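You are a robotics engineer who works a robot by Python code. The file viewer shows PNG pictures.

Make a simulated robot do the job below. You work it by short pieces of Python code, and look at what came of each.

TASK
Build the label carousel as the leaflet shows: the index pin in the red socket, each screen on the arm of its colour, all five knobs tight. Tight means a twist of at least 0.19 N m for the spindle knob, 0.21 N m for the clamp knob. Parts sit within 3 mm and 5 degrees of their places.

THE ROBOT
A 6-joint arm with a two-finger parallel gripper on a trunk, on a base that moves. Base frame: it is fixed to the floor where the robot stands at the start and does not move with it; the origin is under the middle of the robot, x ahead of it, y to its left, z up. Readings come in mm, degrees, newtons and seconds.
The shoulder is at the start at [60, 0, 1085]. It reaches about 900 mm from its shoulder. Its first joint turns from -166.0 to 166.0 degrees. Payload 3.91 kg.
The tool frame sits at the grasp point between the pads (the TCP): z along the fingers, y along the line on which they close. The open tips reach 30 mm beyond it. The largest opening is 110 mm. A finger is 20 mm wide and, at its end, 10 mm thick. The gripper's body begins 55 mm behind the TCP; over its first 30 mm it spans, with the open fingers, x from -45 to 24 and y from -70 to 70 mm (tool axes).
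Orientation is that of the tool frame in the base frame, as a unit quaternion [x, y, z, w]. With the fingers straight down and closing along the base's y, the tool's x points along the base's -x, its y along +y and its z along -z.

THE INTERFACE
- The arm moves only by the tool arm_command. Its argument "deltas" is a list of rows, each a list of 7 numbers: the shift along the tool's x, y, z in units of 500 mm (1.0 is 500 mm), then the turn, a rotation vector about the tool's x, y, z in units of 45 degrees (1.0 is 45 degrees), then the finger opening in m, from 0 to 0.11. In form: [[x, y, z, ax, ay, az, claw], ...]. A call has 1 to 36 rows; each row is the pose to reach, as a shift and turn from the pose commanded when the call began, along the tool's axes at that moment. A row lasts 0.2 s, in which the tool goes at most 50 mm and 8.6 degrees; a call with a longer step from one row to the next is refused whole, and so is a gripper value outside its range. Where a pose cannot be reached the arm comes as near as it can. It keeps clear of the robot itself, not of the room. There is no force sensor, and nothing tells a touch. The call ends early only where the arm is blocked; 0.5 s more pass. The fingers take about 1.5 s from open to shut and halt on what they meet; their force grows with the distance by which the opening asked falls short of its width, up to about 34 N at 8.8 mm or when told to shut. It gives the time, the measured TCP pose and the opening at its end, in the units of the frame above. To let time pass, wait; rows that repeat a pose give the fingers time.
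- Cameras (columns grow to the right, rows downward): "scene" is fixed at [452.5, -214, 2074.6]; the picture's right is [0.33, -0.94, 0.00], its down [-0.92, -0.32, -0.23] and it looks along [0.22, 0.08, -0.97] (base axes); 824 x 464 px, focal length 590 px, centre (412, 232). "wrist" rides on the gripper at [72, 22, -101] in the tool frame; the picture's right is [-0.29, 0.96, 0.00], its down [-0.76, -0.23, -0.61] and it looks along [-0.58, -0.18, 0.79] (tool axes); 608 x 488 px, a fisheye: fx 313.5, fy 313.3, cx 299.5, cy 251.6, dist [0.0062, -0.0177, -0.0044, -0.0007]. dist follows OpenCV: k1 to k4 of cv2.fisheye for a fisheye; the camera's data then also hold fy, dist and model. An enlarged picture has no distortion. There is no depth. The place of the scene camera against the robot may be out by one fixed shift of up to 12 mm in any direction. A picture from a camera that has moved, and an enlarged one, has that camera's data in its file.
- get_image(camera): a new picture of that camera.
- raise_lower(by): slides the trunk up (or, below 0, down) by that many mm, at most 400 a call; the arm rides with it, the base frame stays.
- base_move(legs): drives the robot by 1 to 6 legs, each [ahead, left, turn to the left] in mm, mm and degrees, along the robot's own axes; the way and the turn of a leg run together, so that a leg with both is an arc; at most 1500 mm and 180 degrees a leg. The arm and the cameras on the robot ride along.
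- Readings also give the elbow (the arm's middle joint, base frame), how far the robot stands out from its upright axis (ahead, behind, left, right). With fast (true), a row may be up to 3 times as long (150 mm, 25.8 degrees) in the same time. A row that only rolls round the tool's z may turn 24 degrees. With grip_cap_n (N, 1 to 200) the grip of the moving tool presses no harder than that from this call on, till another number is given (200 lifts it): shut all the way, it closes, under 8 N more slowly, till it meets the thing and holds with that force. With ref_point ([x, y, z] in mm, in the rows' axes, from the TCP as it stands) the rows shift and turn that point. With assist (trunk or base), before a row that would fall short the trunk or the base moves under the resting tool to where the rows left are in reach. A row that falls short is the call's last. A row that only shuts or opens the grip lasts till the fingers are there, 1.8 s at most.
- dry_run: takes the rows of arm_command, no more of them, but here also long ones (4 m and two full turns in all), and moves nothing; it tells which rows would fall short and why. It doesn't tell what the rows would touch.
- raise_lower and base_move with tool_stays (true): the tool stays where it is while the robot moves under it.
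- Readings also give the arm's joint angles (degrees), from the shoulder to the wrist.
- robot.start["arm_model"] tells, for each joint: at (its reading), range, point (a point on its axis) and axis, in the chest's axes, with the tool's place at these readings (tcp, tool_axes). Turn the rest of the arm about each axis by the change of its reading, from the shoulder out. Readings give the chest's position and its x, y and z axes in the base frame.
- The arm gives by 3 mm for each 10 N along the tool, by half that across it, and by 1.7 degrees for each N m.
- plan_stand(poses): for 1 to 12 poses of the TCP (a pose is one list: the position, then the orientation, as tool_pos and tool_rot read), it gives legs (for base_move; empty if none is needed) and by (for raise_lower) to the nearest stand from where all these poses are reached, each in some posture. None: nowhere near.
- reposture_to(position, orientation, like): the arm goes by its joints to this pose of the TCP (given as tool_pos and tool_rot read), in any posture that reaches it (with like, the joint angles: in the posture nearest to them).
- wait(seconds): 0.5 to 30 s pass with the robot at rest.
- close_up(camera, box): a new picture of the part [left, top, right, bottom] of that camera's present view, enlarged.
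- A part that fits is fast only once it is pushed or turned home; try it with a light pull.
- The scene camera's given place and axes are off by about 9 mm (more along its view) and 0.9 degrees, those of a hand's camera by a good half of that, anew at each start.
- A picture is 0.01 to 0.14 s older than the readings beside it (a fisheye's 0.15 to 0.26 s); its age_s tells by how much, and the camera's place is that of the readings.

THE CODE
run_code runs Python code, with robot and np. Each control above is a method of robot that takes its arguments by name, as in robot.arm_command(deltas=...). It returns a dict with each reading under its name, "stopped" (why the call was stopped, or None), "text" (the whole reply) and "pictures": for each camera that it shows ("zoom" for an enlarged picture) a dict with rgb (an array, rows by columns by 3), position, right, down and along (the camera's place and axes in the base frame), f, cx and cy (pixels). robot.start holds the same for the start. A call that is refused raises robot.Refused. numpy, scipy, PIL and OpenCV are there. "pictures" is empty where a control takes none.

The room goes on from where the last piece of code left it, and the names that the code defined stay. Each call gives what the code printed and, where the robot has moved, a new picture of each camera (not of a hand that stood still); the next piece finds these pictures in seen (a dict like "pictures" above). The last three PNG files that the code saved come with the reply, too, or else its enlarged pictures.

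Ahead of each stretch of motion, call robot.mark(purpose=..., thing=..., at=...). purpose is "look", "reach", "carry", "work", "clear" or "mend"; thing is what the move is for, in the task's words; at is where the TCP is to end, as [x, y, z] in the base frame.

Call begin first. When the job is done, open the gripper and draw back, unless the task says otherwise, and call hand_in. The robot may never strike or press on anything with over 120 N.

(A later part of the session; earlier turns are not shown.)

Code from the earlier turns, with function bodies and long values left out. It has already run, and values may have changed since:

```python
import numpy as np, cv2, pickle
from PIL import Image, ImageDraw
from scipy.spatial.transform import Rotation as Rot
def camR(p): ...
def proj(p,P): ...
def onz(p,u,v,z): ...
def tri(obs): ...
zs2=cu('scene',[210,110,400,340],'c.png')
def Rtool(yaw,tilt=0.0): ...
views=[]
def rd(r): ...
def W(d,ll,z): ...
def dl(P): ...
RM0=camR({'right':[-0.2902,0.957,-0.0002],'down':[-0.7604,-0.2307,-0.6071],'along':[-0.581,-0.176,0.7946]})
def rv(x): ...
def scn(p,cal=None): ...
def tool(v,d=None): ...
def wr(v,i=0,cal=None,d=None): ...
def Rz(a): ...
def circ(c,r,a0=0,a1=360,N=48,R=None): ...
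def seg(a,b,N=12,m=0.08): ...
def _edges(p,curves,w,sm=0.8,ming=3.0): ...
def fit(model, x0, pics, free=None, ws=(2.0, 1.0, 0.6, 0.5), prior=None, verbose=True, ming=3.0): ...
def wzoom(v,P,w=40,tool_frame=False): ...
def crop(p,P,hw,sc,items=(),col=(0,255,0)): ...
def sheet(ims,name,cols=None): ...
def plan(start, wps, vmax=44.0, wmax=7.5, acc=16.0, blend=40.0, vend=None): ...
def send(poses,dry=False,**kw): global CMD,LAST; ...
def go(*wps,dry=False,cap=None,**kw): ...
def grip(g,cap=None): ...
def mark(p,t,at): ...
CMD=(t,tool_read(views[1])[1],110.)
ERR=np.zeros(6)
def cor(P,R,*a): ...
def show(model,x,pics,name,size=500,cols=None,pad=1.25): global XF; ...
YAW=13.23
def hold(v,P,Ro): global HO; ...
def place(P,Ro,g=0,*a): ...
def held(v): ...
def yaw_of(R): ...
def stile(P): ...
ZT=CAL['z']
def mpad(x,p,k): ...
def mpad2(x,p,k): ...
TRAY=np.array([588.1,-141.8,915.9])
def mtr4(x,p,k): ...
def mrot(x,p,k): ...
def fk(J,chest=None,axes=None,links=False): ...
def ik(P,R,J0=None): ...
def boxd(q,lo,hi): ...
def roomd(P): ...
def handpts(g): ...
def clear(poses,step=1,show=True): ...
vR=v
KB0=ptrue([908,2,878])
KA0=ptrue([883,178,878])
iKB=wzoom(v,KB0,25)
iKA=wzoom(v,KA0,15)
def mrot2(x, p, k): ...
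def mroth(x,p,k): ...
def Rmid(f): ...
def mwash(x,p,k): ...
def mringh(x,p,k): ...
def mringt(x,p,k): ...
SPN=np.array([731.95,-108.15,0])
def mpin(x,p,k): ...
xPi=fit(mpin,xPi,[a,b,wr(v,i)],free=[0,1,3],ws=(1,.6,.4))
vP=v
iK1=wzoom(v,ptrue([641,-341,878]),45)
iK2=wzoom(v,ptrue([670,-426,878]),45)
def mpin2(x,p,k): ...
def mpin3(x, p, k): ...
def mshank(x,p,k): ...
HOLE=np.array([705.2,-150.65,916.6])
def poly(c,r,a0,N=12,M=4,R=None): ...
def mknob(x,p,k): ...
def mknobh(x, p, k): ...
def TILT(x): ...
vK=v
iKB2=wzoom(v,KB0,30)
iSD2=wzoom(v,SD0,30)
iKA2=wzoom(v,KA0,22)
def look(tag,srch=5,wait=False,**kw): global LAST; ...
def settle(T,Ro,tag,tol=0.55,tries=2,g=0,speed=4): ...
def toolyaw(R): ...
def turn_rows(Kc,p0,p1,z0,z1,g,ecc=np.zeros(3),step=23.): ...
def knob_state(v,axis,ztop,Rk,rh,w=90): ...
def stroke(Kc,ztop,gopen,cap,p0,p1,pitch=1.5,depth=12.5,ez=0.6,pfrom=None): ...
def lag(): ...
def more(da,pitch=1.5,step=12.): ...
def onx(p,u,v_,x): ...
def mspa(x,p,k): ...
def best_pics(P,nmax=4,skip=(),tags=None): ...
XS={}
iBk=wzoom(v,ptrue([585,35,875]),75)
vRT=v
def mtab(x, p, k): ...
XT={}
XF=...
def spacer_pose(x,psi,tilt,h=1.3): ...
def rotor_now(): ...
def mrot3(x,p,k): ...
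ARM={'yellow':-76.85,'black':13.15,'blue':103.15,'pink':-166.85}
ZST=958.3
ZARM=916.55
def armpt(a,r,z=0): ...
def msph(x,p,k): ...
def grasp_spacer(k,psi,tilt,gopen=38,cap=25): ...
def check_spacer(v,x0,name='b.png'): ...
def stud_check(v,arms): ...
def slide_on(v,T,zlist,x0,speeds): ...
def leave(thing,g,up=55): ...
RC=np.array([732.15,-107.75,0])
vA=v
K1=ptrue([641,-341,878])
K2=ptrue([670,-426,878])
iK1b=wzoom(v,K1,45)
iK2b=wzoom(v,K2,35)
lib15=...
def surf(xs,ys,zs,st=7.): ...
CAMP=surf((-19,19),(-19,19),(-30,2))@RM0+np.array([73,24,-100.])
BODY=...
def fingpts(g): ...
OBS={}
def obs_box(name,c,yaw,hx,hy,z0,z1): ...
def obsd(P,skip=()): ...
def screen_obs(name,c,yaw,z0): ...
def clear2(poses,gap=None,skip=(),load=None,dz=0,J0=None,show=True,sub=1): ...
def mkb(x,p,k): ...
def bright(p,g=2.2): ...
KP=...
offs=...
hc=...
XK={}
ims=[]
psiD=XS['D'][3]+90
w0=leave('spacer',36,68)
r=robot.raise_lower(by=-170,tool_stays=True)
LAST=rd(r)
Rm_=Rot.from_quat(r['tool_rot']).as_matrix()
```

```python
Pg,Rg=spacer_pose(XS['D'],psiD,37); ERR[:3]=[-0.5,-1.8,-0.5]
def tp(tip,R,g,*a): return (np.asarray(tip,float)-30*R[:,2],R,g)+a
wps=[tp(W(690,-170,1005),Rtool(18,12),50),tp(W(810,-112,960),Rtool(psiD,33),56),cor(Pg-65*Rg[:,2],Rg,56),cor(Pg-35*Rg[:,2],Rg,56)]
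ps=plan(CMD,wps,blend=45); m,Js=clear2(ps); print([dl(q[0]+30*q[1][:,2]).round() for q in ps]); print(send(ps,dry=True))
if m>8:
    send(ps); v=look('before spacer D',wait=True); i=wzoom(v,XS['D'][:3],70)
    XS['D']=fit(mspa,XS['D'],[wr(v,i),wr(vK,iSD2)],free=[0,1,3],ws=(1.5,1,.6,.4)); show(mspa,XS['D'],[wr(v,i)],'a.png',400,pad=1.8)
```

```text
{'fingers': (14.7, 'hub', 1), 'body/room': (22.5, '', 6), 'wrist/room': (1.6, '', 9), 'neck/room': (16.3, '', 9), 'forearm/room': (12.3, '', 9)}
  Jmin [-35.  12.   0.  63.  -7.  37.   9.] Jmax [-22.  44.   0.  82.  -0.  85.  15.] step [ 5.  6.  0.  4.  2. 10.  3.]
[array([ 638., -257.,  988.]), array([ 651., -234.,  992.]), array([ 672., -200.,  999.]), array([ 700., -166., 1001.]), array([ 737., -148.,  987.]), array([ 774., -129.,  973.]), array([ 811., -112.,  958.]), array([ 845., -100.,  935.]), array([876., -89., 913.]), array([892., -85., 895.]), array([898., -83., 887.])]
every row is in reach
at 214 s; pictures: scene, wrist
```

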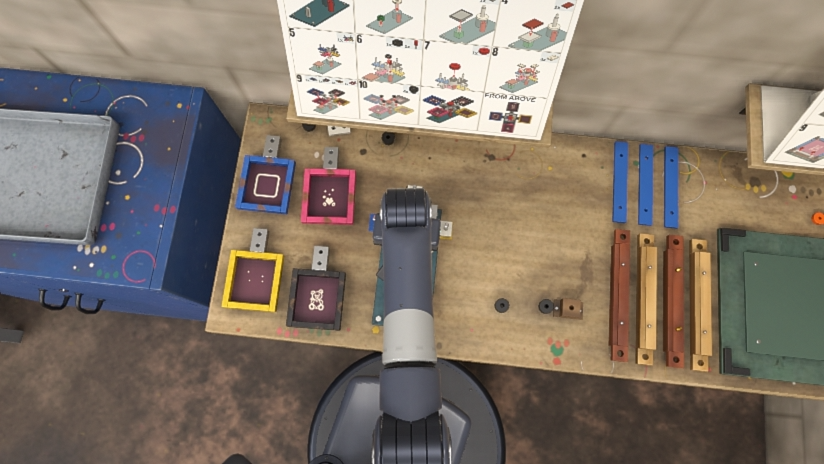

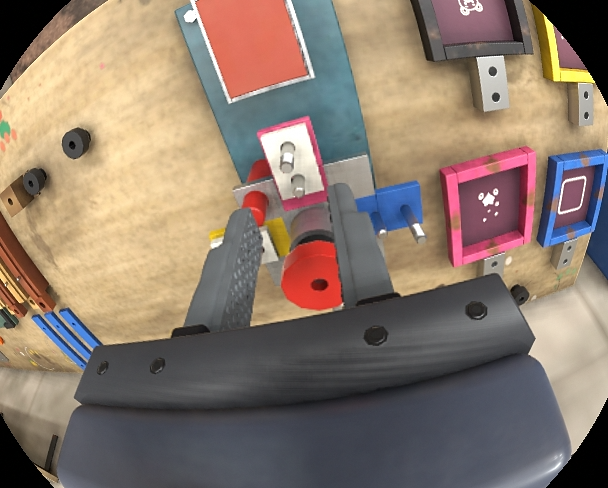

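```python
Pg,Rg=spacer_pose(XS['D'],psiD,40); fD=Rz(psiD)@[1,0,0]
wps=[tp(W(680,-165,1000),Rtool(18,14),50),tp(W(780,-115,940),Rtool(psiD,36),56),cor(Pg-80*fD+[0,0,38],Rg,56),cor(Pg-36*fD+[0,0,20],Rg,56)]
ps=plan(CMD,wps,blend=45); m,Js=clear2(ps); clear2(plan(wps[-1],[(Pg-14*fD+[0,0,10],Rg,56),(Pg,Rg,56,8)]))
if m>12:
    send(ps); v=look('before spacer D',wait=True); i=wzoom(v,XS['D'][:3],70)
    XS['D']=fit(mspa,XS['D'],[wr(v,i),wr(vK,iSD2)],free=[0,1,3],ws=(1.5,1,.6,.4)); show(mspa,XS['D'],[wr(v,i)],'a.png',400,pad=1.8)
    z=robot.close_up(camera='wrist',box=[440,330,608,488])['pictures']['zoom']; Image.fromarray(z['rgb']).save('b.png')
```

```text
{'fingers': (6.3, 'pink tab', 9), 'wrist/room': (29.8, '', 10)}
  Jmin [-36.  12.   0.  71. -10.  28.   9.] Jmax [-22.  41.   0.  84.  -0.  84.  17.] step [ 5.  6.  0.  5.  2. 11.  4.]
{'fingers/room': (15.5, '', 3), 'fingers': (7.2, 'knobA', 3), 'camera': (19.2, 'pink frame', 3), 'wrist/room': (25.8, '', 1)}
  Jmin [-34.  43.   0.  63.  -9.  29.  12.] Jmax [-34.  47.   0.  68.  -8.  30.  13.] step [0. 2. 0. 3. 0. 0. 1.]
at 214 s; pictures: none, as the robot has not moved
```

```python
wps=[tp(W(680,-165,1000),Rtool(18,14),50),tp(W(780,-115,942),Rtool(psiD,36),56),cor(Pg-80*fD+[0,0,48],Rg,56),cor(Pg-36*fD+[0,0,26],Rg,56)]
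ps=plan(CMD,wps,blend=45); m,Js=clear2(ps)
if m>12:
    send(ps); v=look('before spacer D',wait=True); i=wzoom(v,XS['D'][:3],70)
    XS['D']=fit(mspa,XS['D'],[wr(v,i),wr(vK,iSD2)],free=[0,1,3],ws=(1.5,1,.6,.4)); show(mspa,XS['D'],[wr(v,i)],'a.png',400,pad=1.8)
    z=robot.close_up(camera='wrist',box=[440,330,608,488])['pictures']['zoom']; Image.fromarray(z['rgb']).save('b.png')
```

```text
{'fingers': (12.9, 'pink tab', 9), 'wrist/room': (25.4, '', 10)}
  Jmin [-36.  12.   0.  70. -10.  29.   9.] Jmax [-22.  40.   0.  84.  -0.  84.  17.] step [ 5.  6.  0.  5.  2. 11.  4.]
rows 11 t 217.1 pos [864.3, 101.4, 906.8] err [ 0.8 -0.5 -1.5] rot err [-0.35 -0.08  0.01] gap 55.9 J [-34.6, 40.5, 0.0, 69.9, -9.2, 30.0, 13.1]
ERR [-0.72 -3.04  0.67 -0.25 -0.1   0.08]
   loc 114 0.08 [-2.22 -2.58  0.98  0.06 -0.   -0.  ]
fit [905.9  122.84 858.77 -62.19  23.68  14.68  11.91   4.61] med 0.079 n 176 sd [0.05 0.05 0.22]
at 218 s; pictures: scene, wrist, a.png, b.png
```

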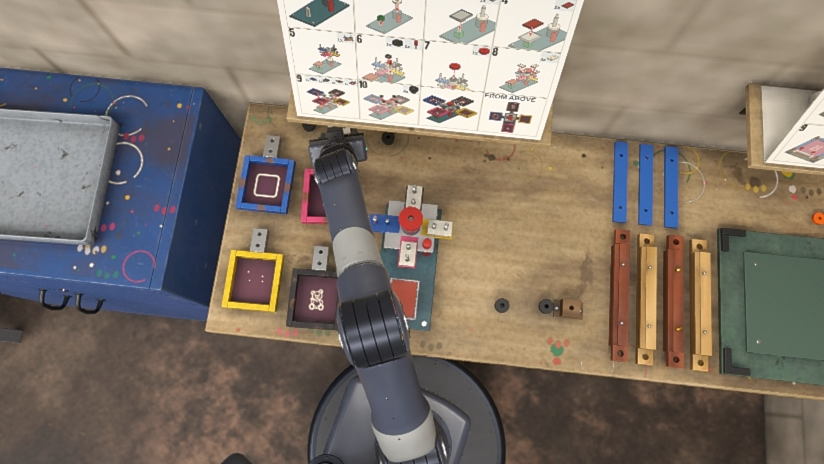

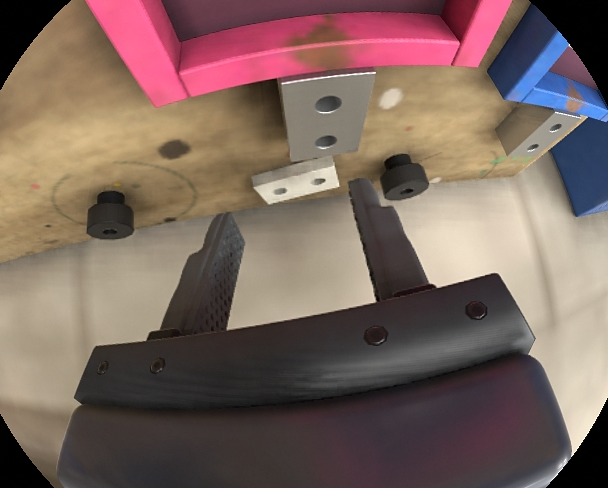

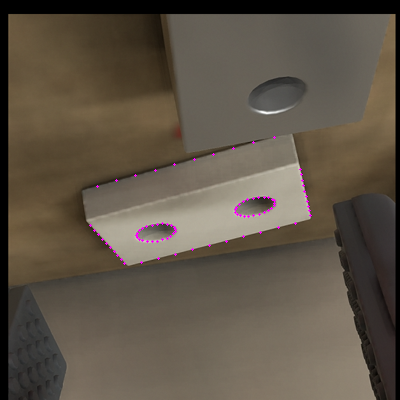

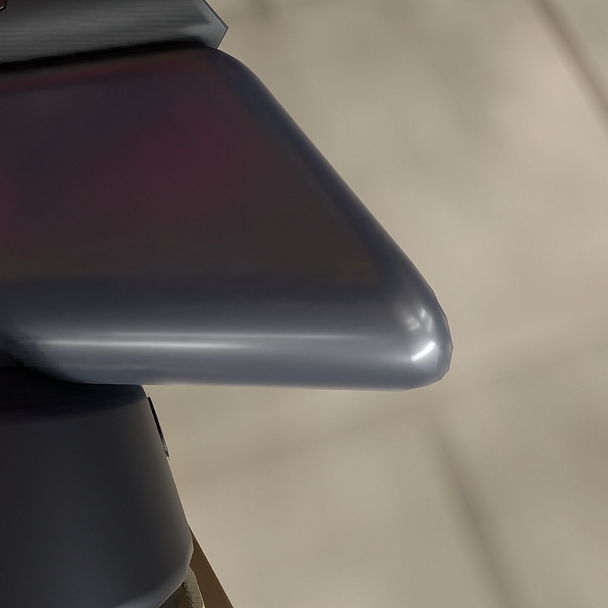

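```python
vDp=v; iKB3=wzoom(v,XK['B'][:3]-[0,0,8],45); iKA3=wzoom(v,XK['A'][:3]-[0,0,8],45)
psiD=XS['D'][3]+90; Pg,Rg=spacer_pose(XS['D'],psiD,40,h=0.9); ERR[2]=0.5
go(cor(Pg-14*fD+[0,0,12],Rg,56),cor(Pg,Rg,56,8)); grip(0,cap=25)
v=look('spacer D gripped'); i=wzoom(v,XS['D'][:3],80); t,R=tool(v); print('corner above bench',(t+R@[10,0,30])[2]-ZT)
def mspe(x,p,k):
    c=x[:3]; R=Rz(x[3])@rv([x[8] if len(x)>8 else 0,0,0]); T=lambda *q: c+R@np.array(q,float)
    q=Rz(XF[3]).T@(p['position']-XF[:3]); s=np.sign(q[1])
    return [circ(T(t*x[6],0,0),x[7],N=24,R=R) for t in(1,-1)]+[seg(T(-x[4],s*x[5],0),T(x[4],s*x[5],0),12),seg(T(-x[4],-s*x[5],0),T(x[4],-s*x[5],0),12)]
x=fit(mspe,XS['D'],[wr(v,i)],free=[0,1,3],ws=(1.5,1,.6,.4)); show(mspe,x,[wr(v,i)],'a.png',500,pad=1.8); xh=x.copy()
hold(v,x[:3]-[0,0,7.7],Rz(x[3]))
```

```text
rows 5 t 219.0 pos [897.1, 118.8, 882.2] err [ 1.6 -1.2  1.3] rot err [-0.35 -0.08  0.01] gap 55.9 J [-34.3, 47.7, 0.0, 62.3, -8.6, 30.4, 12.3]
rows 1 t 220.2 pos [897.3, 118.7, 882.1] err [ 1.8 -1.3  1.2] rot err [0.19 0.16 0.1 ] gap 47.5 J [-34.1, 47.7, 0.0, 62.2, -7.8, 30.4, 11.8]
ERR [-0.45 -3.13  1.12  0.1   0.22  0.11]
   loc 66 0.09 [-2.58 -2.32 -0.23 -0.03 -0.01  0.04]
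corner above bench 1.518998651137622
fit [905.9  123.07 858.77 -61.91  23.68  14.68  11.91   4.61] med 0.064 n 72 sd [0.12 0.09 0.63]
held at [10.3   0.26 31.79]
at 220 s; pictures: scene, wrist, a.png
```

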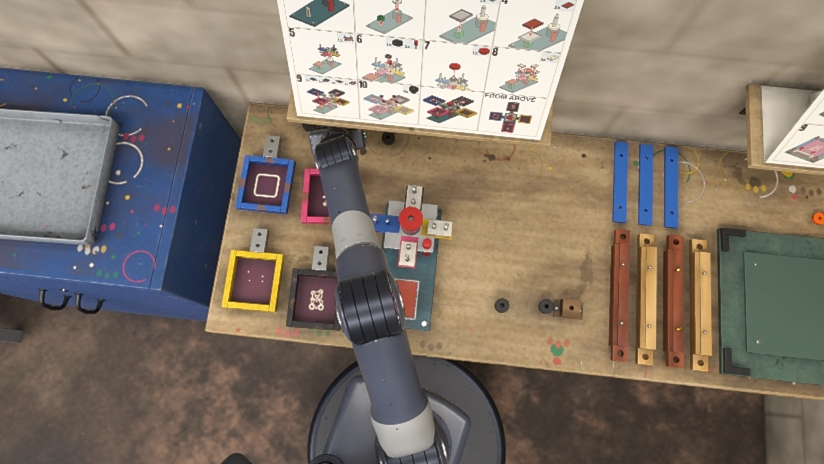

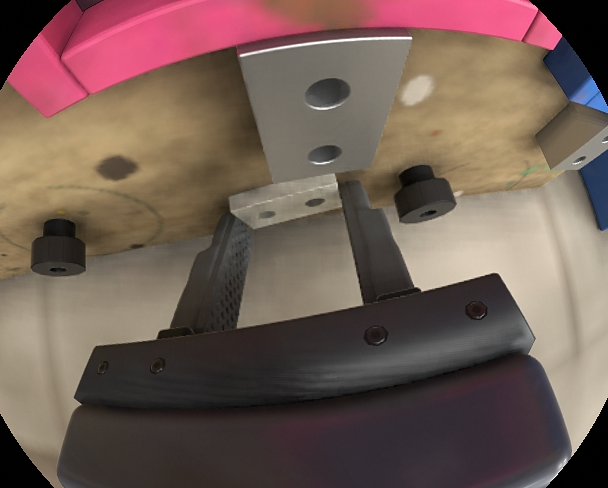

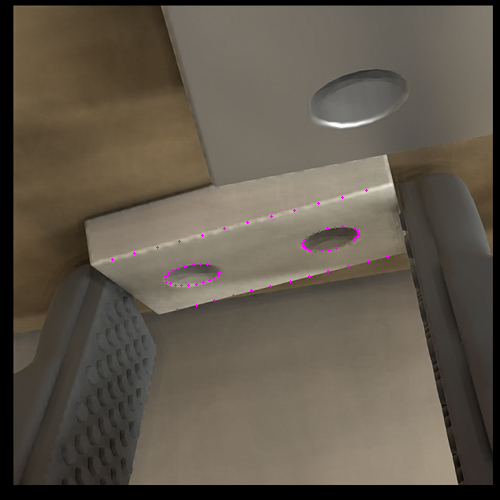

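```python
def load_box(c,R,h):  # box in the held part's frame -> tool frame
    return HO[0]+(surf(*h,st=5)+c)@HO[1].T
ld=load_box(0,None,((-24,24),(-15,15),(0,7.7)))
ERR[:3]=[-0.3,-2.3,0.8]; PD=W(630,-155,ZT); Rd=Rz(ARM['blue']-180)
w=place(PD+[0,0,0.4],Rd); R=CMD[1]; c0=CMD[0].copy()
wps=[(c0-6*fD+[0,0,14],R,0),(c0-26*fD+[0,0,32],R,0),(c0-90*fD+[0,0,52],R,0),(w[0]+W(30,22,55),w[1],0),(w[0]+[0,0,25],w[1],0),w+(6,)]
ps=plan(CMD,wps,blend=22); m,Js=clear2(ps,gap=47.5,load=ld)
Pg2,Rg2=spacer_pose(PD,ARM['blue']-180,0)
wps2=[(w[0]+[0,0,24],w[1],58),tp(PD+[0,0,42],Rtool(-30,14),52),(Pg2+[0,0,24],Rg2,42)]
ps2=plan((w[0],w[1],58),wps2,blend=25,wmax=8.3); m2,Js2=clear2(ps2,J0=Js[-1]); clear2([(Pg2,Rg2,40)],J0=Js2[-1])
```

```text
{'fingers/room': (19.6, '', 0), 'fingers': (10.1, 'knobA', 0), 'body': (13.9, 'stud blue', 5), 'camera': (18.9, 'black frame', 13), 'load/room': (21.7, '', 0), 'load': (14.1, 'pink tab', 1), 'wrist/room': (15.8, '', 1), 'forearm/room': (26.5, '', 1)}
  Jmin [-49.   9.   0.  63. -56.  27.  13.] Jmax [-34.  46.   0. 118.  -8.  34.  82.] step [ 4.  6.  0.  8.  9.  3. 13.]
{'fingers': (12.0, 'black frame', 14), 'body': (12.5, 'stud blue', 14)}
  Jmin [-49.   9.   0.  90. -52.  28.  72.] Jmax [-37.  22.   0. 117.   0.  69. 114.] step [1. 2. 0. 4. 8. 6. 6.]
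{'fingers': (11.2, 'black frame', 0), 'body': (12.1, 'stud blue', 0)}
  Jmin [-37.  23.   0.  92.   0.  64. 114.] Jmax [-37.  23.   0.  92.   0.  64. 114.] step
at 220 s; pictures: none, as the robot has not moved
```

```python
mark('carry','spacer',w[0]); send(ps); print('gap',LAST['finger_gap'])
v=look('spacer D set down'); P,Ro=held(v); print(P-PD); i=wzoom(v,P+[0,0,7],80)
x=fit(mspe,[*(P+7.7*Ro[:,2]),yaw_of(Ro),*xh[4:8]],[wr(v,i)],free=[0,1,3],ws=(1,.6,.4)); show(mspe,x,[wr(v,i)],'b.png',400,pad=1.8)
if LAST['finger_gap']>45 and np.linalg.norm(x[:2]-P[:2])<3:
    grip(58); mark('reach','spacer',Pg2); send(ps2)
    XS['D'][:4]=[x[0],x[1],ZT+7.7,x[3]]
    v=look('above spacer D2',wait=True); i=wzoom(v,XS['D'][:3],70)
    XS['D']=fit(mspa,XS['D'],[wr(v,i)],free=[0,1,3],ws=(2.5,1.5,1,.6,.4)); show(mspa,XS['D'],[wr(v,i)],'a.png',400,pad=1.8)
```

```text
rows 14 t 223.3 pos [638.1, -11.4, 883.4] err [1.2 1.1 1.7] rot err [0.03 0.18 0.05] gap 47.5 J [-48.5, 11.7, 0.0, 117.9, -55.6, 26.8, 81.5]
gap 47.5
ERR [ 0.63 -1.8   5.61 -0.03 -0.05 -0.02]
   loc 23 0.16 [-1.19 -2.15  3.65  0.06 -0.04 -0.03]
[1.01 0.54 5.25]
fit [649.36 -11.11 864.06 -77.01  23.68  14.68  11.91   4.61] med 0.072 n 72 sd [0.13 0.09 0.63]
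rows 1 t 223.9 pos [638.4, -13.7, 882.7] err [ 1.5 -1.2  1. ] rot err [-0.13  0.06 -0.14] gap 58.2 J [-48.6, 11.6, 0.0, 118.1, -55.7, 26.8, 81.6]
rows 15 t 227.4 pos [650.6, -12.9, 906.2] err [ 1.9 -1.3 -0.2] rot err [ 0.09 -0.07  0.09] gap 43.0 J [-36.6, 21.7, 0.0, 89.9, 0.0, 68.2, 113.6]
ERR [ 0.08 -2.79  0.22 -0.22 -0.05 -0.13]
   loc 142 0.12 [-1.53 -1.93 -0.17  0.01 -0.1  -0.  ]
fit [649.91 -10.5  858.81 -77.15  23.68  14.68  11.91   4.61] med 0.036 n 88 sd [0.05 0.04 0.19]
at 228 s; pictures: scene, wrist, b.png, a.png
```

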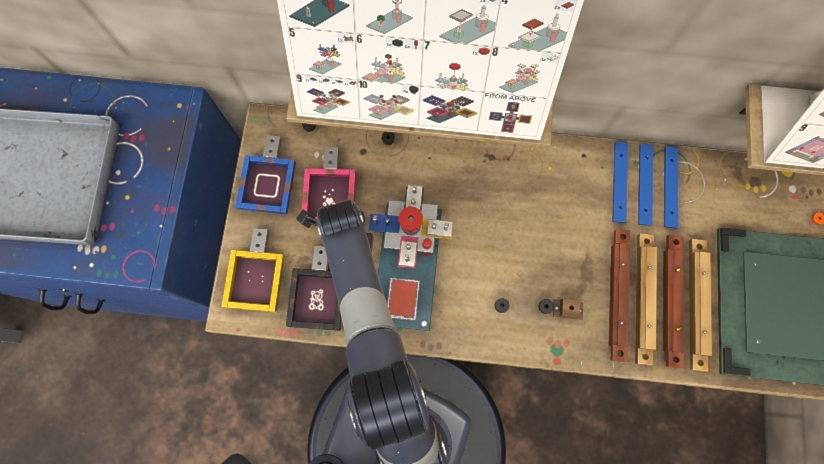

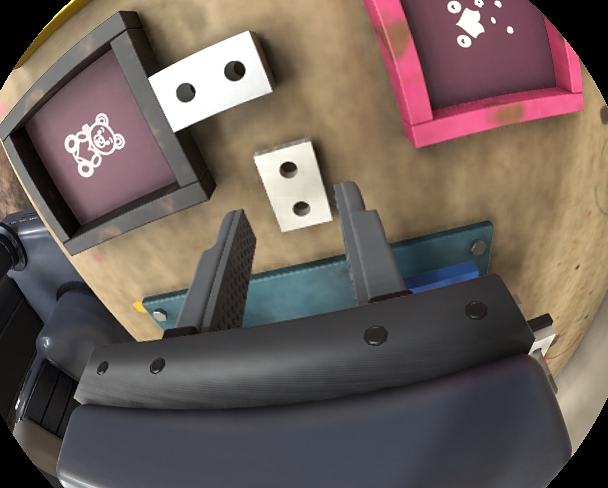

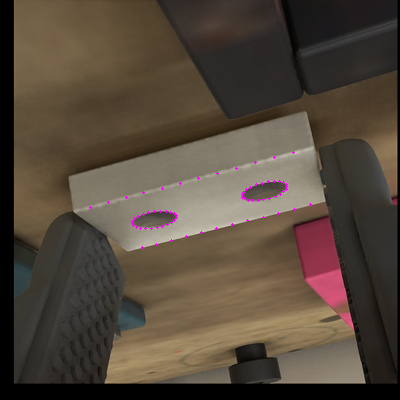

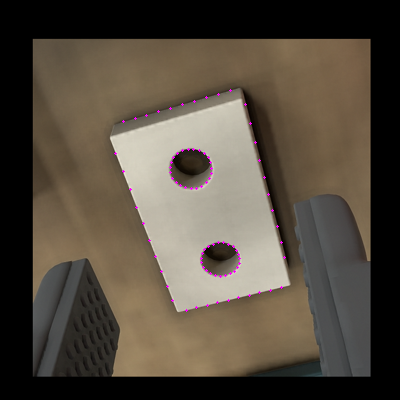

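```python
vD2=v; iBT=wzoom(v,XT['black'][:3],75); ERR[2]=0.7
xh=grasp_spacer('D',XS['D'][3],0); ld=load_box(0,None,((-24,24),(-15,15),(0,7.7)))
ERR[:3]=[-0.3,-2.8,0.2]; T=armpt('blue',58.6); Rf=Rz(ARM['blue']-180)
w=place(T+[0,0,ZST+3],Rf); mark('carry','spacer',w[0]-[0,0,45])
wps=[(CMD[0]+[0,0,112],CMD[1],0),(w[0]+W(-25,22,22),w[1],0),(w[0]+[0,0,16],w[1],0),w+(8,)]
ps=plan(CMD,wps,blend=22,wmax=8.3); m,Js=clear2(ps,gap=29,load=ld); send(ps)
v=look('spacer over blue',wait=True); P,Ro=held(v); print(P-T,yaw_of(Ro)); x,i=check_spacer(v,xh); stud_check(v,['pink','black'])
if np.hypot(*(P-T)[:2])<1.0:
    ok=slide_on(v,T,[ZST-5,938,ZARM+0.1],xh,[3,5,8])
    v=look('spacer on blue'); P,Ro=held(v); print(P-T); x,i=check_spacer(v,xh,'b.png')
```

```text
rows 3 t 228.8 pos [652.4, -8.1, 882.4] err [ 2.6 -0.4  0.7] rot err [-0.26  0.08  0.2 ] gap 38.1 J [-36.9, 24.2, 0.0, 91.3, -0.1, 64.6, 114.0]
rows 1 t 229.6 pos [652.1, -8.2, 882.9] err [ 2.3 -0.5  1.2] rot err [-0.19  0.17 -0.05] gap 29.1 J [-37.0, 24.2, 0.0, 91.2, -0.1, 64.7, 114.4]
ERR [ 0.29 -2.06  1.7  -0.39  0.12 -0.14]
   loc 115 0.12 [-1.   -1.46 -0.23 -0.06 -0.    0.01]
fit [650.54 -11.08 858.81 -77.11  23.68  14.68  11.91   4.61] med 0.051 n 67 sd [0.07 0.05 0.29]
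tip above bench 2.303500366075127
held at [-1.22  0.17 32.31]
{'fingers': (10.8, 'stud blue', 8), 'body': (15.3, 'stud blue', 0), 'load': (2.6, 'stud blue', 8)}
  Jmin [-37.  18.   0.  71.  -0.  66. 105.] Jmax [-28.  23.   0.  91.   0.  87. 114.] step [4. 2. 0. 5. 0. 7. 4.]
rows 9 t 231.7 pos [720.2, -46.2, 993.3] err [ 1.5  0.4 -0.1] rot err [-0.15  0.2  -0.2 ] gap 29.1 J [-27.7, 23.5, 0.0, 71.8, -0.2, 84.9, 105.1]
ERR [-1.08 -1.79  0.83 -0.32  0.11 -0.26]
   loc 320 0.1 [-2.3  -1.82 -0.47 -0.13  0.01  0.07]
[ -0.79   0.88 961.94] -77.07889851203248
fit [717.99 -49.73 969.64 -77.04  23.68  14.68  11.91   4.61  -0.67] med 0.031 n 67 sd [0.07 0.04 0.25 0.26]
 slip [-0.03  0.05  0.  ] 0.03630386309829703 -0.6679045432380233
 stud black [-0.69  0.37]
at 232 s; pictures: scene, wrist, a.png, b.png
```

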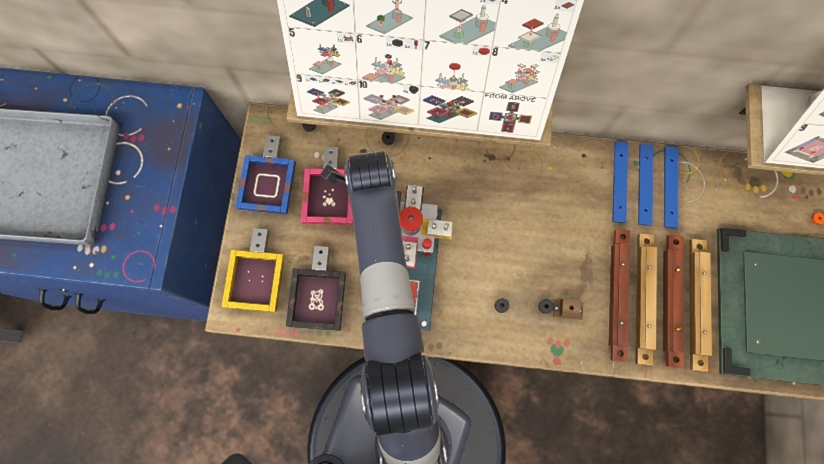

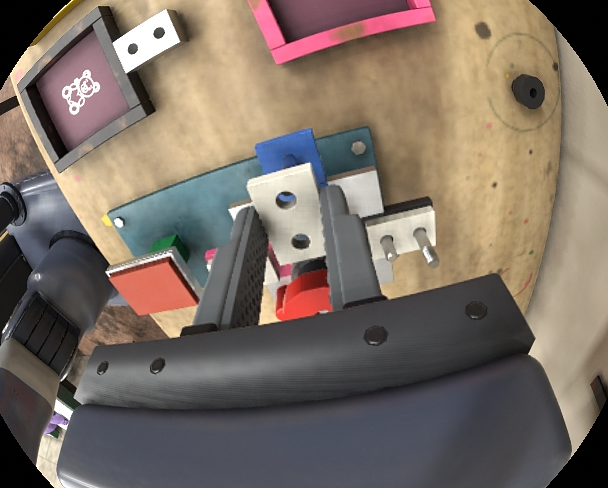

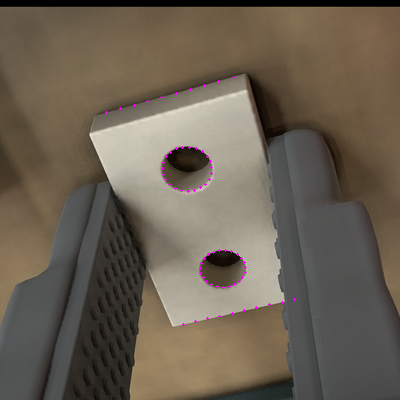

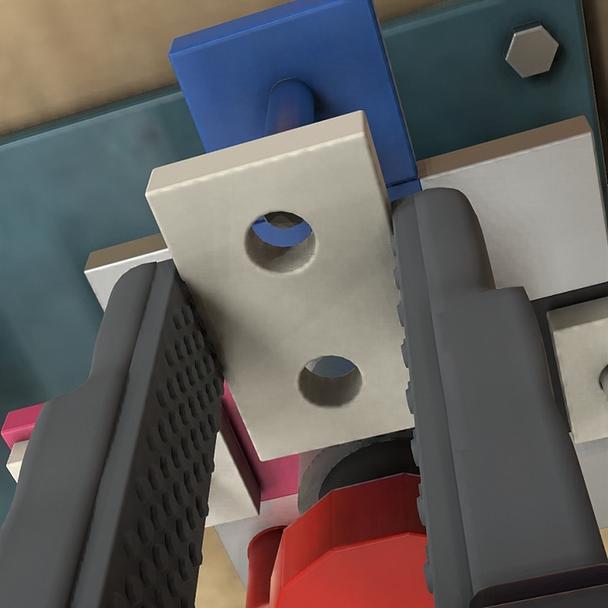

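```python
RC=np.array([731.8,-107.7,0]); T=armpt('blue',58.6)
ok=slide_on(v,T,[ZST-5,938,ZARM+0.1],xh,[3,5,8])
v=look('spacer on blue'); P,Ro=held(v); print(P-T); x,i=check_spacer(v,xh,'b.png')
```

```text
rows 4 t 233.4 pos [720.8, -48.9, 985.5] err [ 1.7 -1.5  0.7] rot err [-0.15  0.2  -0.2 ] gap 29.1 J [-27.5, 23.7, 0.0, 73.0, -0.2, 83.5, 104.9]
rows 4 t 234.5 pos [720.2, -47.1, 969.3] err [ 1.1  0.3 -0.2] rot err [-0.06  0.13 -0.2 ] gap 29.1 J [-27.6, 24.3, 0.0, 75.0, -0.2, 80.9, 105.0]
rows 3 t 235.5 pos [720.8, -47.9, 949.0] err [ 1.7 -0.5  0.9] rot err [ 0.1   0.15 -0.2 ] gap 29.1 J [-27.6, 25.2, 0.0, 77.4, -0.2, 77.5, 105.0]
ERR [-0.4  -2.16  1.32 -0.32  0.2  -0.26]
   loc 280 0.1 [-1.65 -1.21 -0.18 -0.17  0.07 -0.02]
[  0.63  -0.37 917.14]
fit [719.15 -50.89 924.84 -76.93  23.68  14.68  11.91   4.61  -0.7 ] med 0.04 n 52 sd [0.08 0.05 0.29 0.34]
 slip [0.03 0.09 0.  ] 0.1517810082869886 -0.6962002963483083
at 236 s; pictures: scene, wrist, b.png
```

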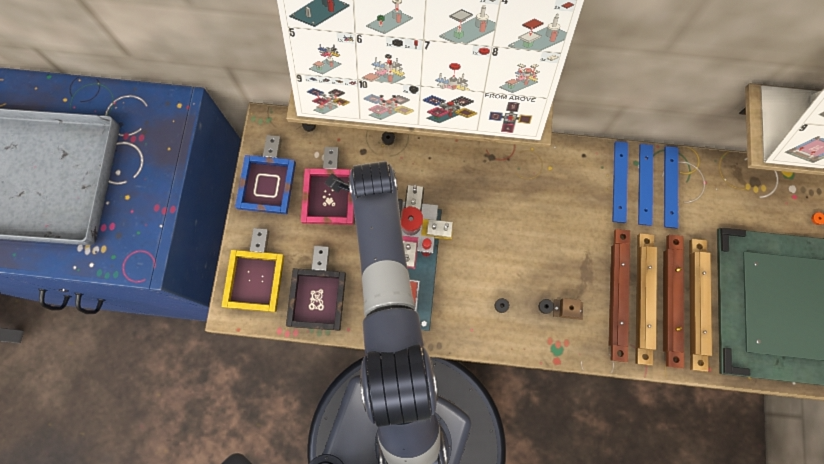

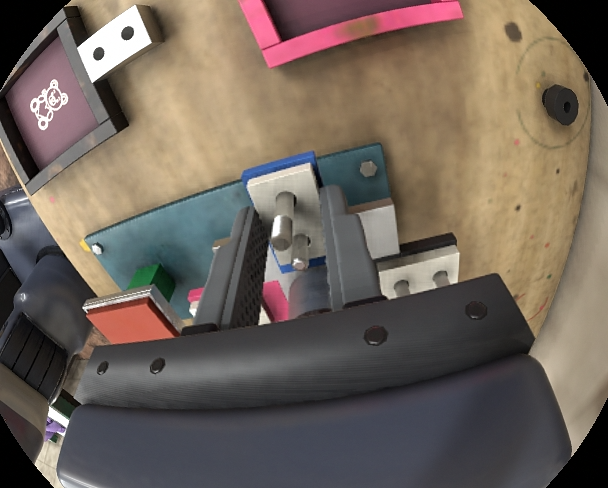

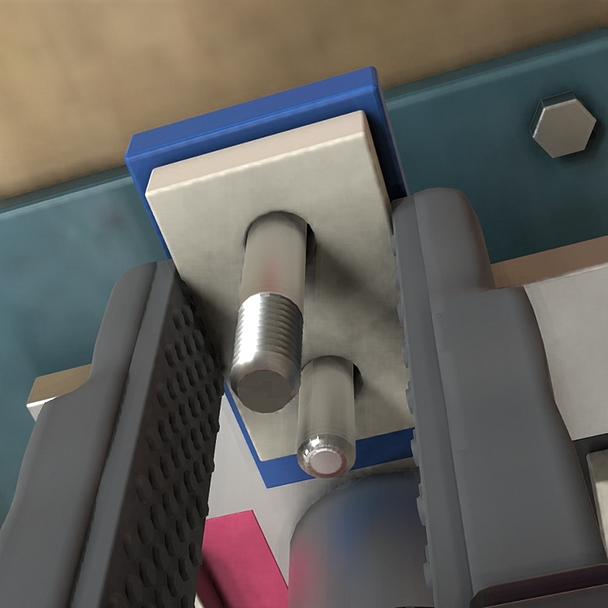

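```python
def screen_pose(x,psi,tilt,off,h=3.):
    R=Rtool(psi,tilt); f=Rz(x[3])@[1,0,0]
    tip=np.array([x[0],x[1],ZT+h+10*np.sin(np.radians(abs(tilt)))])-off*f
    return tip-30*R[:,2],R
def mtabh(x,p,k):
    c=x[:3]; R=Rz(x[3])@rv([x[9] if len(x)>9 else 0,x[8] if len(x)>8 else 0,0]); T=lambda *q: c+R@np.array(q,float)
    cs=[circ(T(s*x[4],0,0),x[5],N=24,R=R) for s in(1,-1)]
    cs+=[seg(T(x[7],-x[6],0),T(x[7],x[6],0),10),seg(T(-26.6,-x[6],0),T(-26.6,x[6],0),10)]
    return cs
w0=leave('spacer',36,66)
k='yellow'; Pg,Rg=screen_pose(XT[k],XT[k][3],0,13); ERR[:3]=[0.3,-3,0.5]; mark('reach','yellow screen',Pg)
wps=[w0,tp(W(650,-60,990),Rtool(-25),42),cor(Pg+[0,0,70],Rg,42),cor(Pg+[0,0,32],Rg,42)]
ps=plan(CMD,wps,blend=40,wmax=8.3); m,Js=clear2(ps,skip=('stud blue','pin blue','arms','rotor')); send(ps)
v=look('above yellow',wait=True); i=wzoom(v,XT[k][:3],80)
XT[k]=fit(mtab,XT[k],[wr(v,i),wr(vRT,iBk),wr(views[0],3)],ws=(1.5,1,.6,.4)); show(mtabh,XT[k],[wr(v,i)],'a.png',500,pad=1.8)
ZR=rotor_now(); Image.fromarray(ZR[1]['rgb']).save('b.png')
```

```text
rows 1 t 236.3 pos [721.5, -48.1, 949.5] err [ 2.4 -0.7  1.4] rot err [-0.15  0.2  -0.2 ] gap 35.8 J [-27.5, 25.3, 0.0, 77.2, -0.2, 77.7, 105.0]
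{'fingers': (15.1, 'yellow tab', 15)}
  Jmin [-58.  23.   0.  61.  -0.  77.  44.] Jmax [-28.  38.   0.  77.   0.  90. 105.] step [3. 2. 0. 4. 0. 5. 6.]
rows 16 t 240.0 pos [597.5, 185.3, 915.6] err [ 0.5 -0.8 -0. ] rot err [-0.    0.23 -0.05] gap 41.7 J [-57.8, 37.5, 0.0, 64.6, 0.1, 77.8, 43.9]
ERR [ 0.96 -3.31  1.21 -0.02  0.04 -0.17]
   loc 80 0.12 [-0.22 -2.4   0.7  -0.02 -0.03 -0.02]
fit [609.92 186.37 870.62  14.16  11.91   4.44  14.79  23.56] med 0.072 n 240 sd [0.05 0.04 0.04 0.14 0.05 0.03 0.04 0.12]
at 240 s; pictures: scene, wrist, a.png, b.png
```

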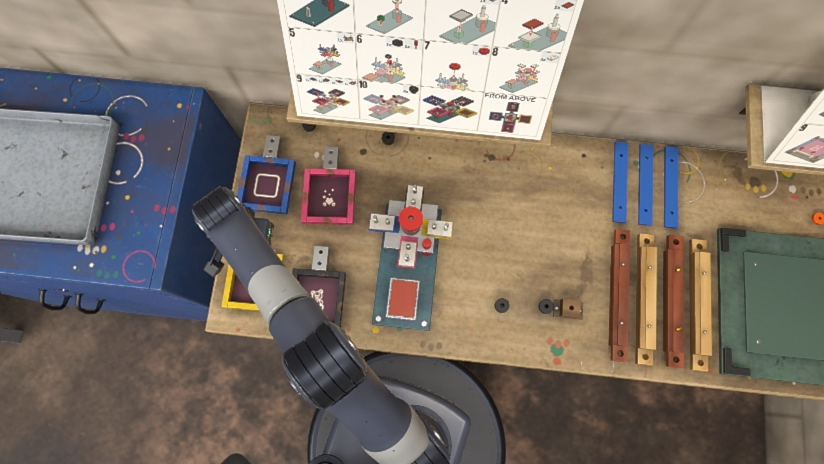

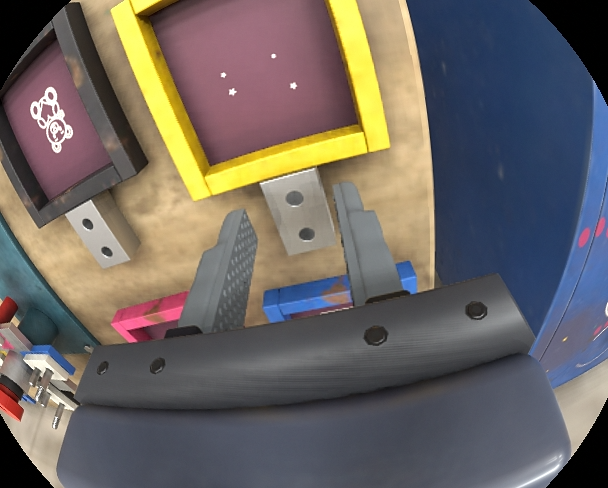

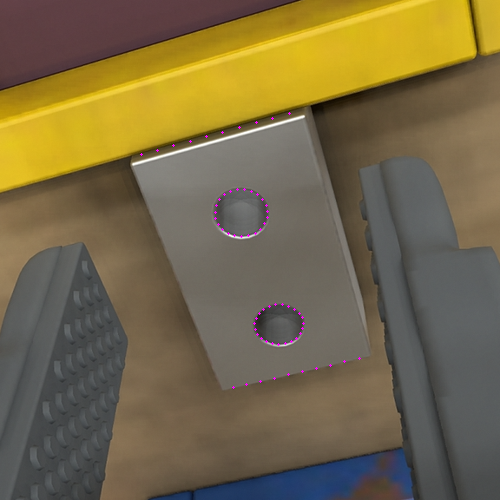

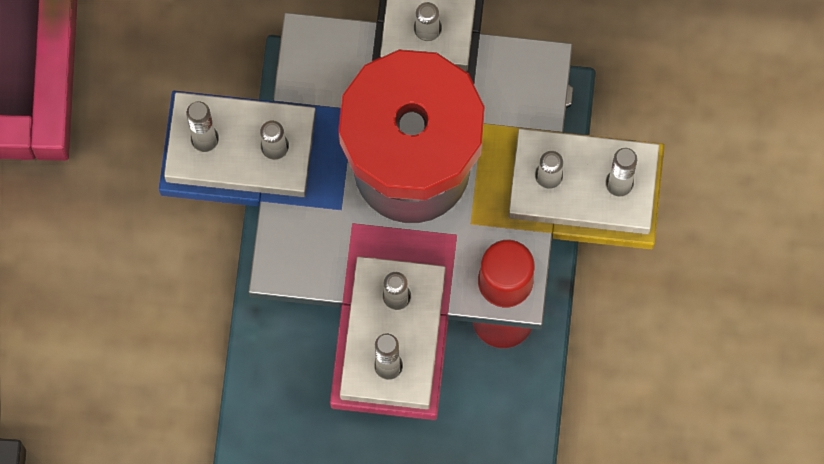

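```python
j=wzoom(v,RC+[0,0,955],32); Image.fromarray(np.rot90(v['pics'][j]['rgb'],-1)).save('c.png')
def mtabh(x,p,k):
    c=x[:3]; R=Rz(x[3])@rv([x[9] if len(x)>9 else 0,x[8] if len(x)>8 else 0,0]); T=lambda *q: c+R@np.array(q,float)
    cs=[circ(T(s*x[4],0,0),x[5],N=24,R=R) for s in(1,-1)]
    cs+=[seg(T(x[7],-x[6],0),T(x[7],x[6],0),10),seg(T(-25.4,-x[6],0),T(-25.4,x[6],0),10)]
    return cs
def grasp_screen(k,psi,tilt,off):
    Pg,Rg=screen_pose(XT[k],psi,tilt,off)
    go(cor(Pg-14*Rg[:,2],Rg,40),cor(Pg,Rg,40,9)); grip(0,cap=200)
    v=look('screen gripped '+k); i=wzoom(v,XT[k][:3],85)
    x=fit(mtabh,XT[k],[wr(v,i)],free=[0,1,3],ws=(1.5,1,.6,.4)); show(mtabh,x,[wr(v,i)],'a.png',400,pad=1.6)
    x6=fit(mtabh,np.r_[x,0,0],[wr(v,i)],free=[0,1,2,3,8],ws=(.5,.3)); hold(v,x[:3]-[0,0,19.6],Rz(x[3]))
    return x,x6-np.r_[x,0,0],v
def check_screen(v,x0,base,name='b.png',update=True):
    P,Ro=held(v); top=P+19.6*Ro[:,2]; i=wzoom(v,top,85); ya=yaw_of(Ro); tl=Rot.from_matrix(Rz(-ya)@Ro).as_rotvec(degrees=True)
    x=fit(mtabh,[*top,ya,*x0[4:8],tl[1],tl[0]],[wr(v,i)],free=[0,1,2,3,8],ws=(1.2,.6,.4,.3),verbose=False)
    b=Rz(ya-x0[3])@base[:3]; x[:3]-=b; x[3]-=base[3]; x[8]-=base[8]
    print(' slip',x[:3]-top,'yaw',round(x[3]-ya,2),'droop',round(x[8]-tl[1],2),'pitch',round(x[8],2)); Image.fromarray(v['pics'][i]['rgb']).save(name); return x,i
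def screen_load(): return np.vstack([load_box(0,None,((-26,24),(-15,15),(0,19.6))),HO[0]+surf((-149,-26),(-55,55),(0,17),10)@HO[1].T])
xh,base,vg=grasp_screen(k,XT[k][3],0,12.5); del OBS['yellow tab'],OBS['yellow frame']
ERR[:3]=[-0.6,-0.8,-0.3]; T=armpt(k,58.6); Rf=Rz(ARM[k]+180)
w=place(T+[0,0,ZST+3.5],Rf); mark('carry','yellow screen',w[0]-[0,0,37])
wps=[(CMD[0]+[0,0,50],CMD[1],0),(CMD[0]+W(0,-60,145),Rz(8)@CMD[1],0),(w[0]+W(-15,70,42),Rz(-22)@w[1],0),(w[0]+[0,0,30],w[1],0),w+(8,)]
ps=plan(CMD,wps,blend=30,wmax=7,vmax=40,acc=12); m,Js=clear2(ps[:-3],gap=29,load=screen_load())
if m>8:
    send(ps); v=look('yellow over arm',wait=True); P,Ro=held(v); print(P-T,yaw_of(Ro)); x,i=check_screen(v,xh,base); stud_check(v,['pink','black'])
```

```text
rows 4 t 241.7 pos [598.3, 184.6, 883.9] err [ 1.5 -2.   1. ] rot err [-0.11  0.21 -0.18] gap 40.5 J [-57.8, 39.4, 0.0, 67.5, 0.1, 73.1, 43.9]
rows 1 t 242.2 pos [598.8, 186.5, 883.1] err [ 2.  -0.1  0.2] rot err [-0.11  0.21 -0.18] gap 29.3 J [-57.8, 39.5, 0.0, 67.3, 0.1, 73.3, 43.9]
ERR [ 1.83 -3.01  0.99 -0.19  0.16 -0.19]
   loc 60 0.11 [-0.82 -2.57 -0.07 -0.01 -0.08 -0.03]
fit [609.85 186.72 870.62  14.1   11.91   4.44  14.79  23.56] med 0.05 n 66 sd [0.06 0.06 0.3 ]
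fit [608.28 186.77 872.64  14.    11.91   4.44  14.79  23.56   0.87   0.  ] med 0.047 n 66 sd [0.93 0.09 1.25 0.33 0.94]
held at [-11.65   0.35  32.85]
{'fingers': (21.0, 'hub', 15), 'load': (12.6, 'hub', 18)}
  Jmin [-58.  18.   0.  62.  -0.  74. -92.] Jmax [-11.  39.   0.  72.   0.  91.  44.] step [ 4.  3.  0.  3.  0.  4. 11.]
rows 22 t 247.1 pos [748.9, -175.9, 997.0] err [ 0.2 -0.7  2. ] rot err [-0.05  0.35 -0.33] gap 29.3 J [-10.5, 21.1, 0.0, 74.7, 0.1, 84.3, -92.1]
ERR [-0.96 -0.88  0.72  0.08  0.34 -0.25]
   loc 135 0.13 [-2.33 -0.74 -1.24  0.    0.08  0.1 ]
[ -0.45   0.03 962.87] 102.92975939178908
 slip [-0.21 -1.76  2.64] yaw -0.37 droop 1.74 pitch 1.51
 stud pink [ 0.09 -0.06]
at 248 s; pictures: scene, wrist, c.png, a.png, b.png
```

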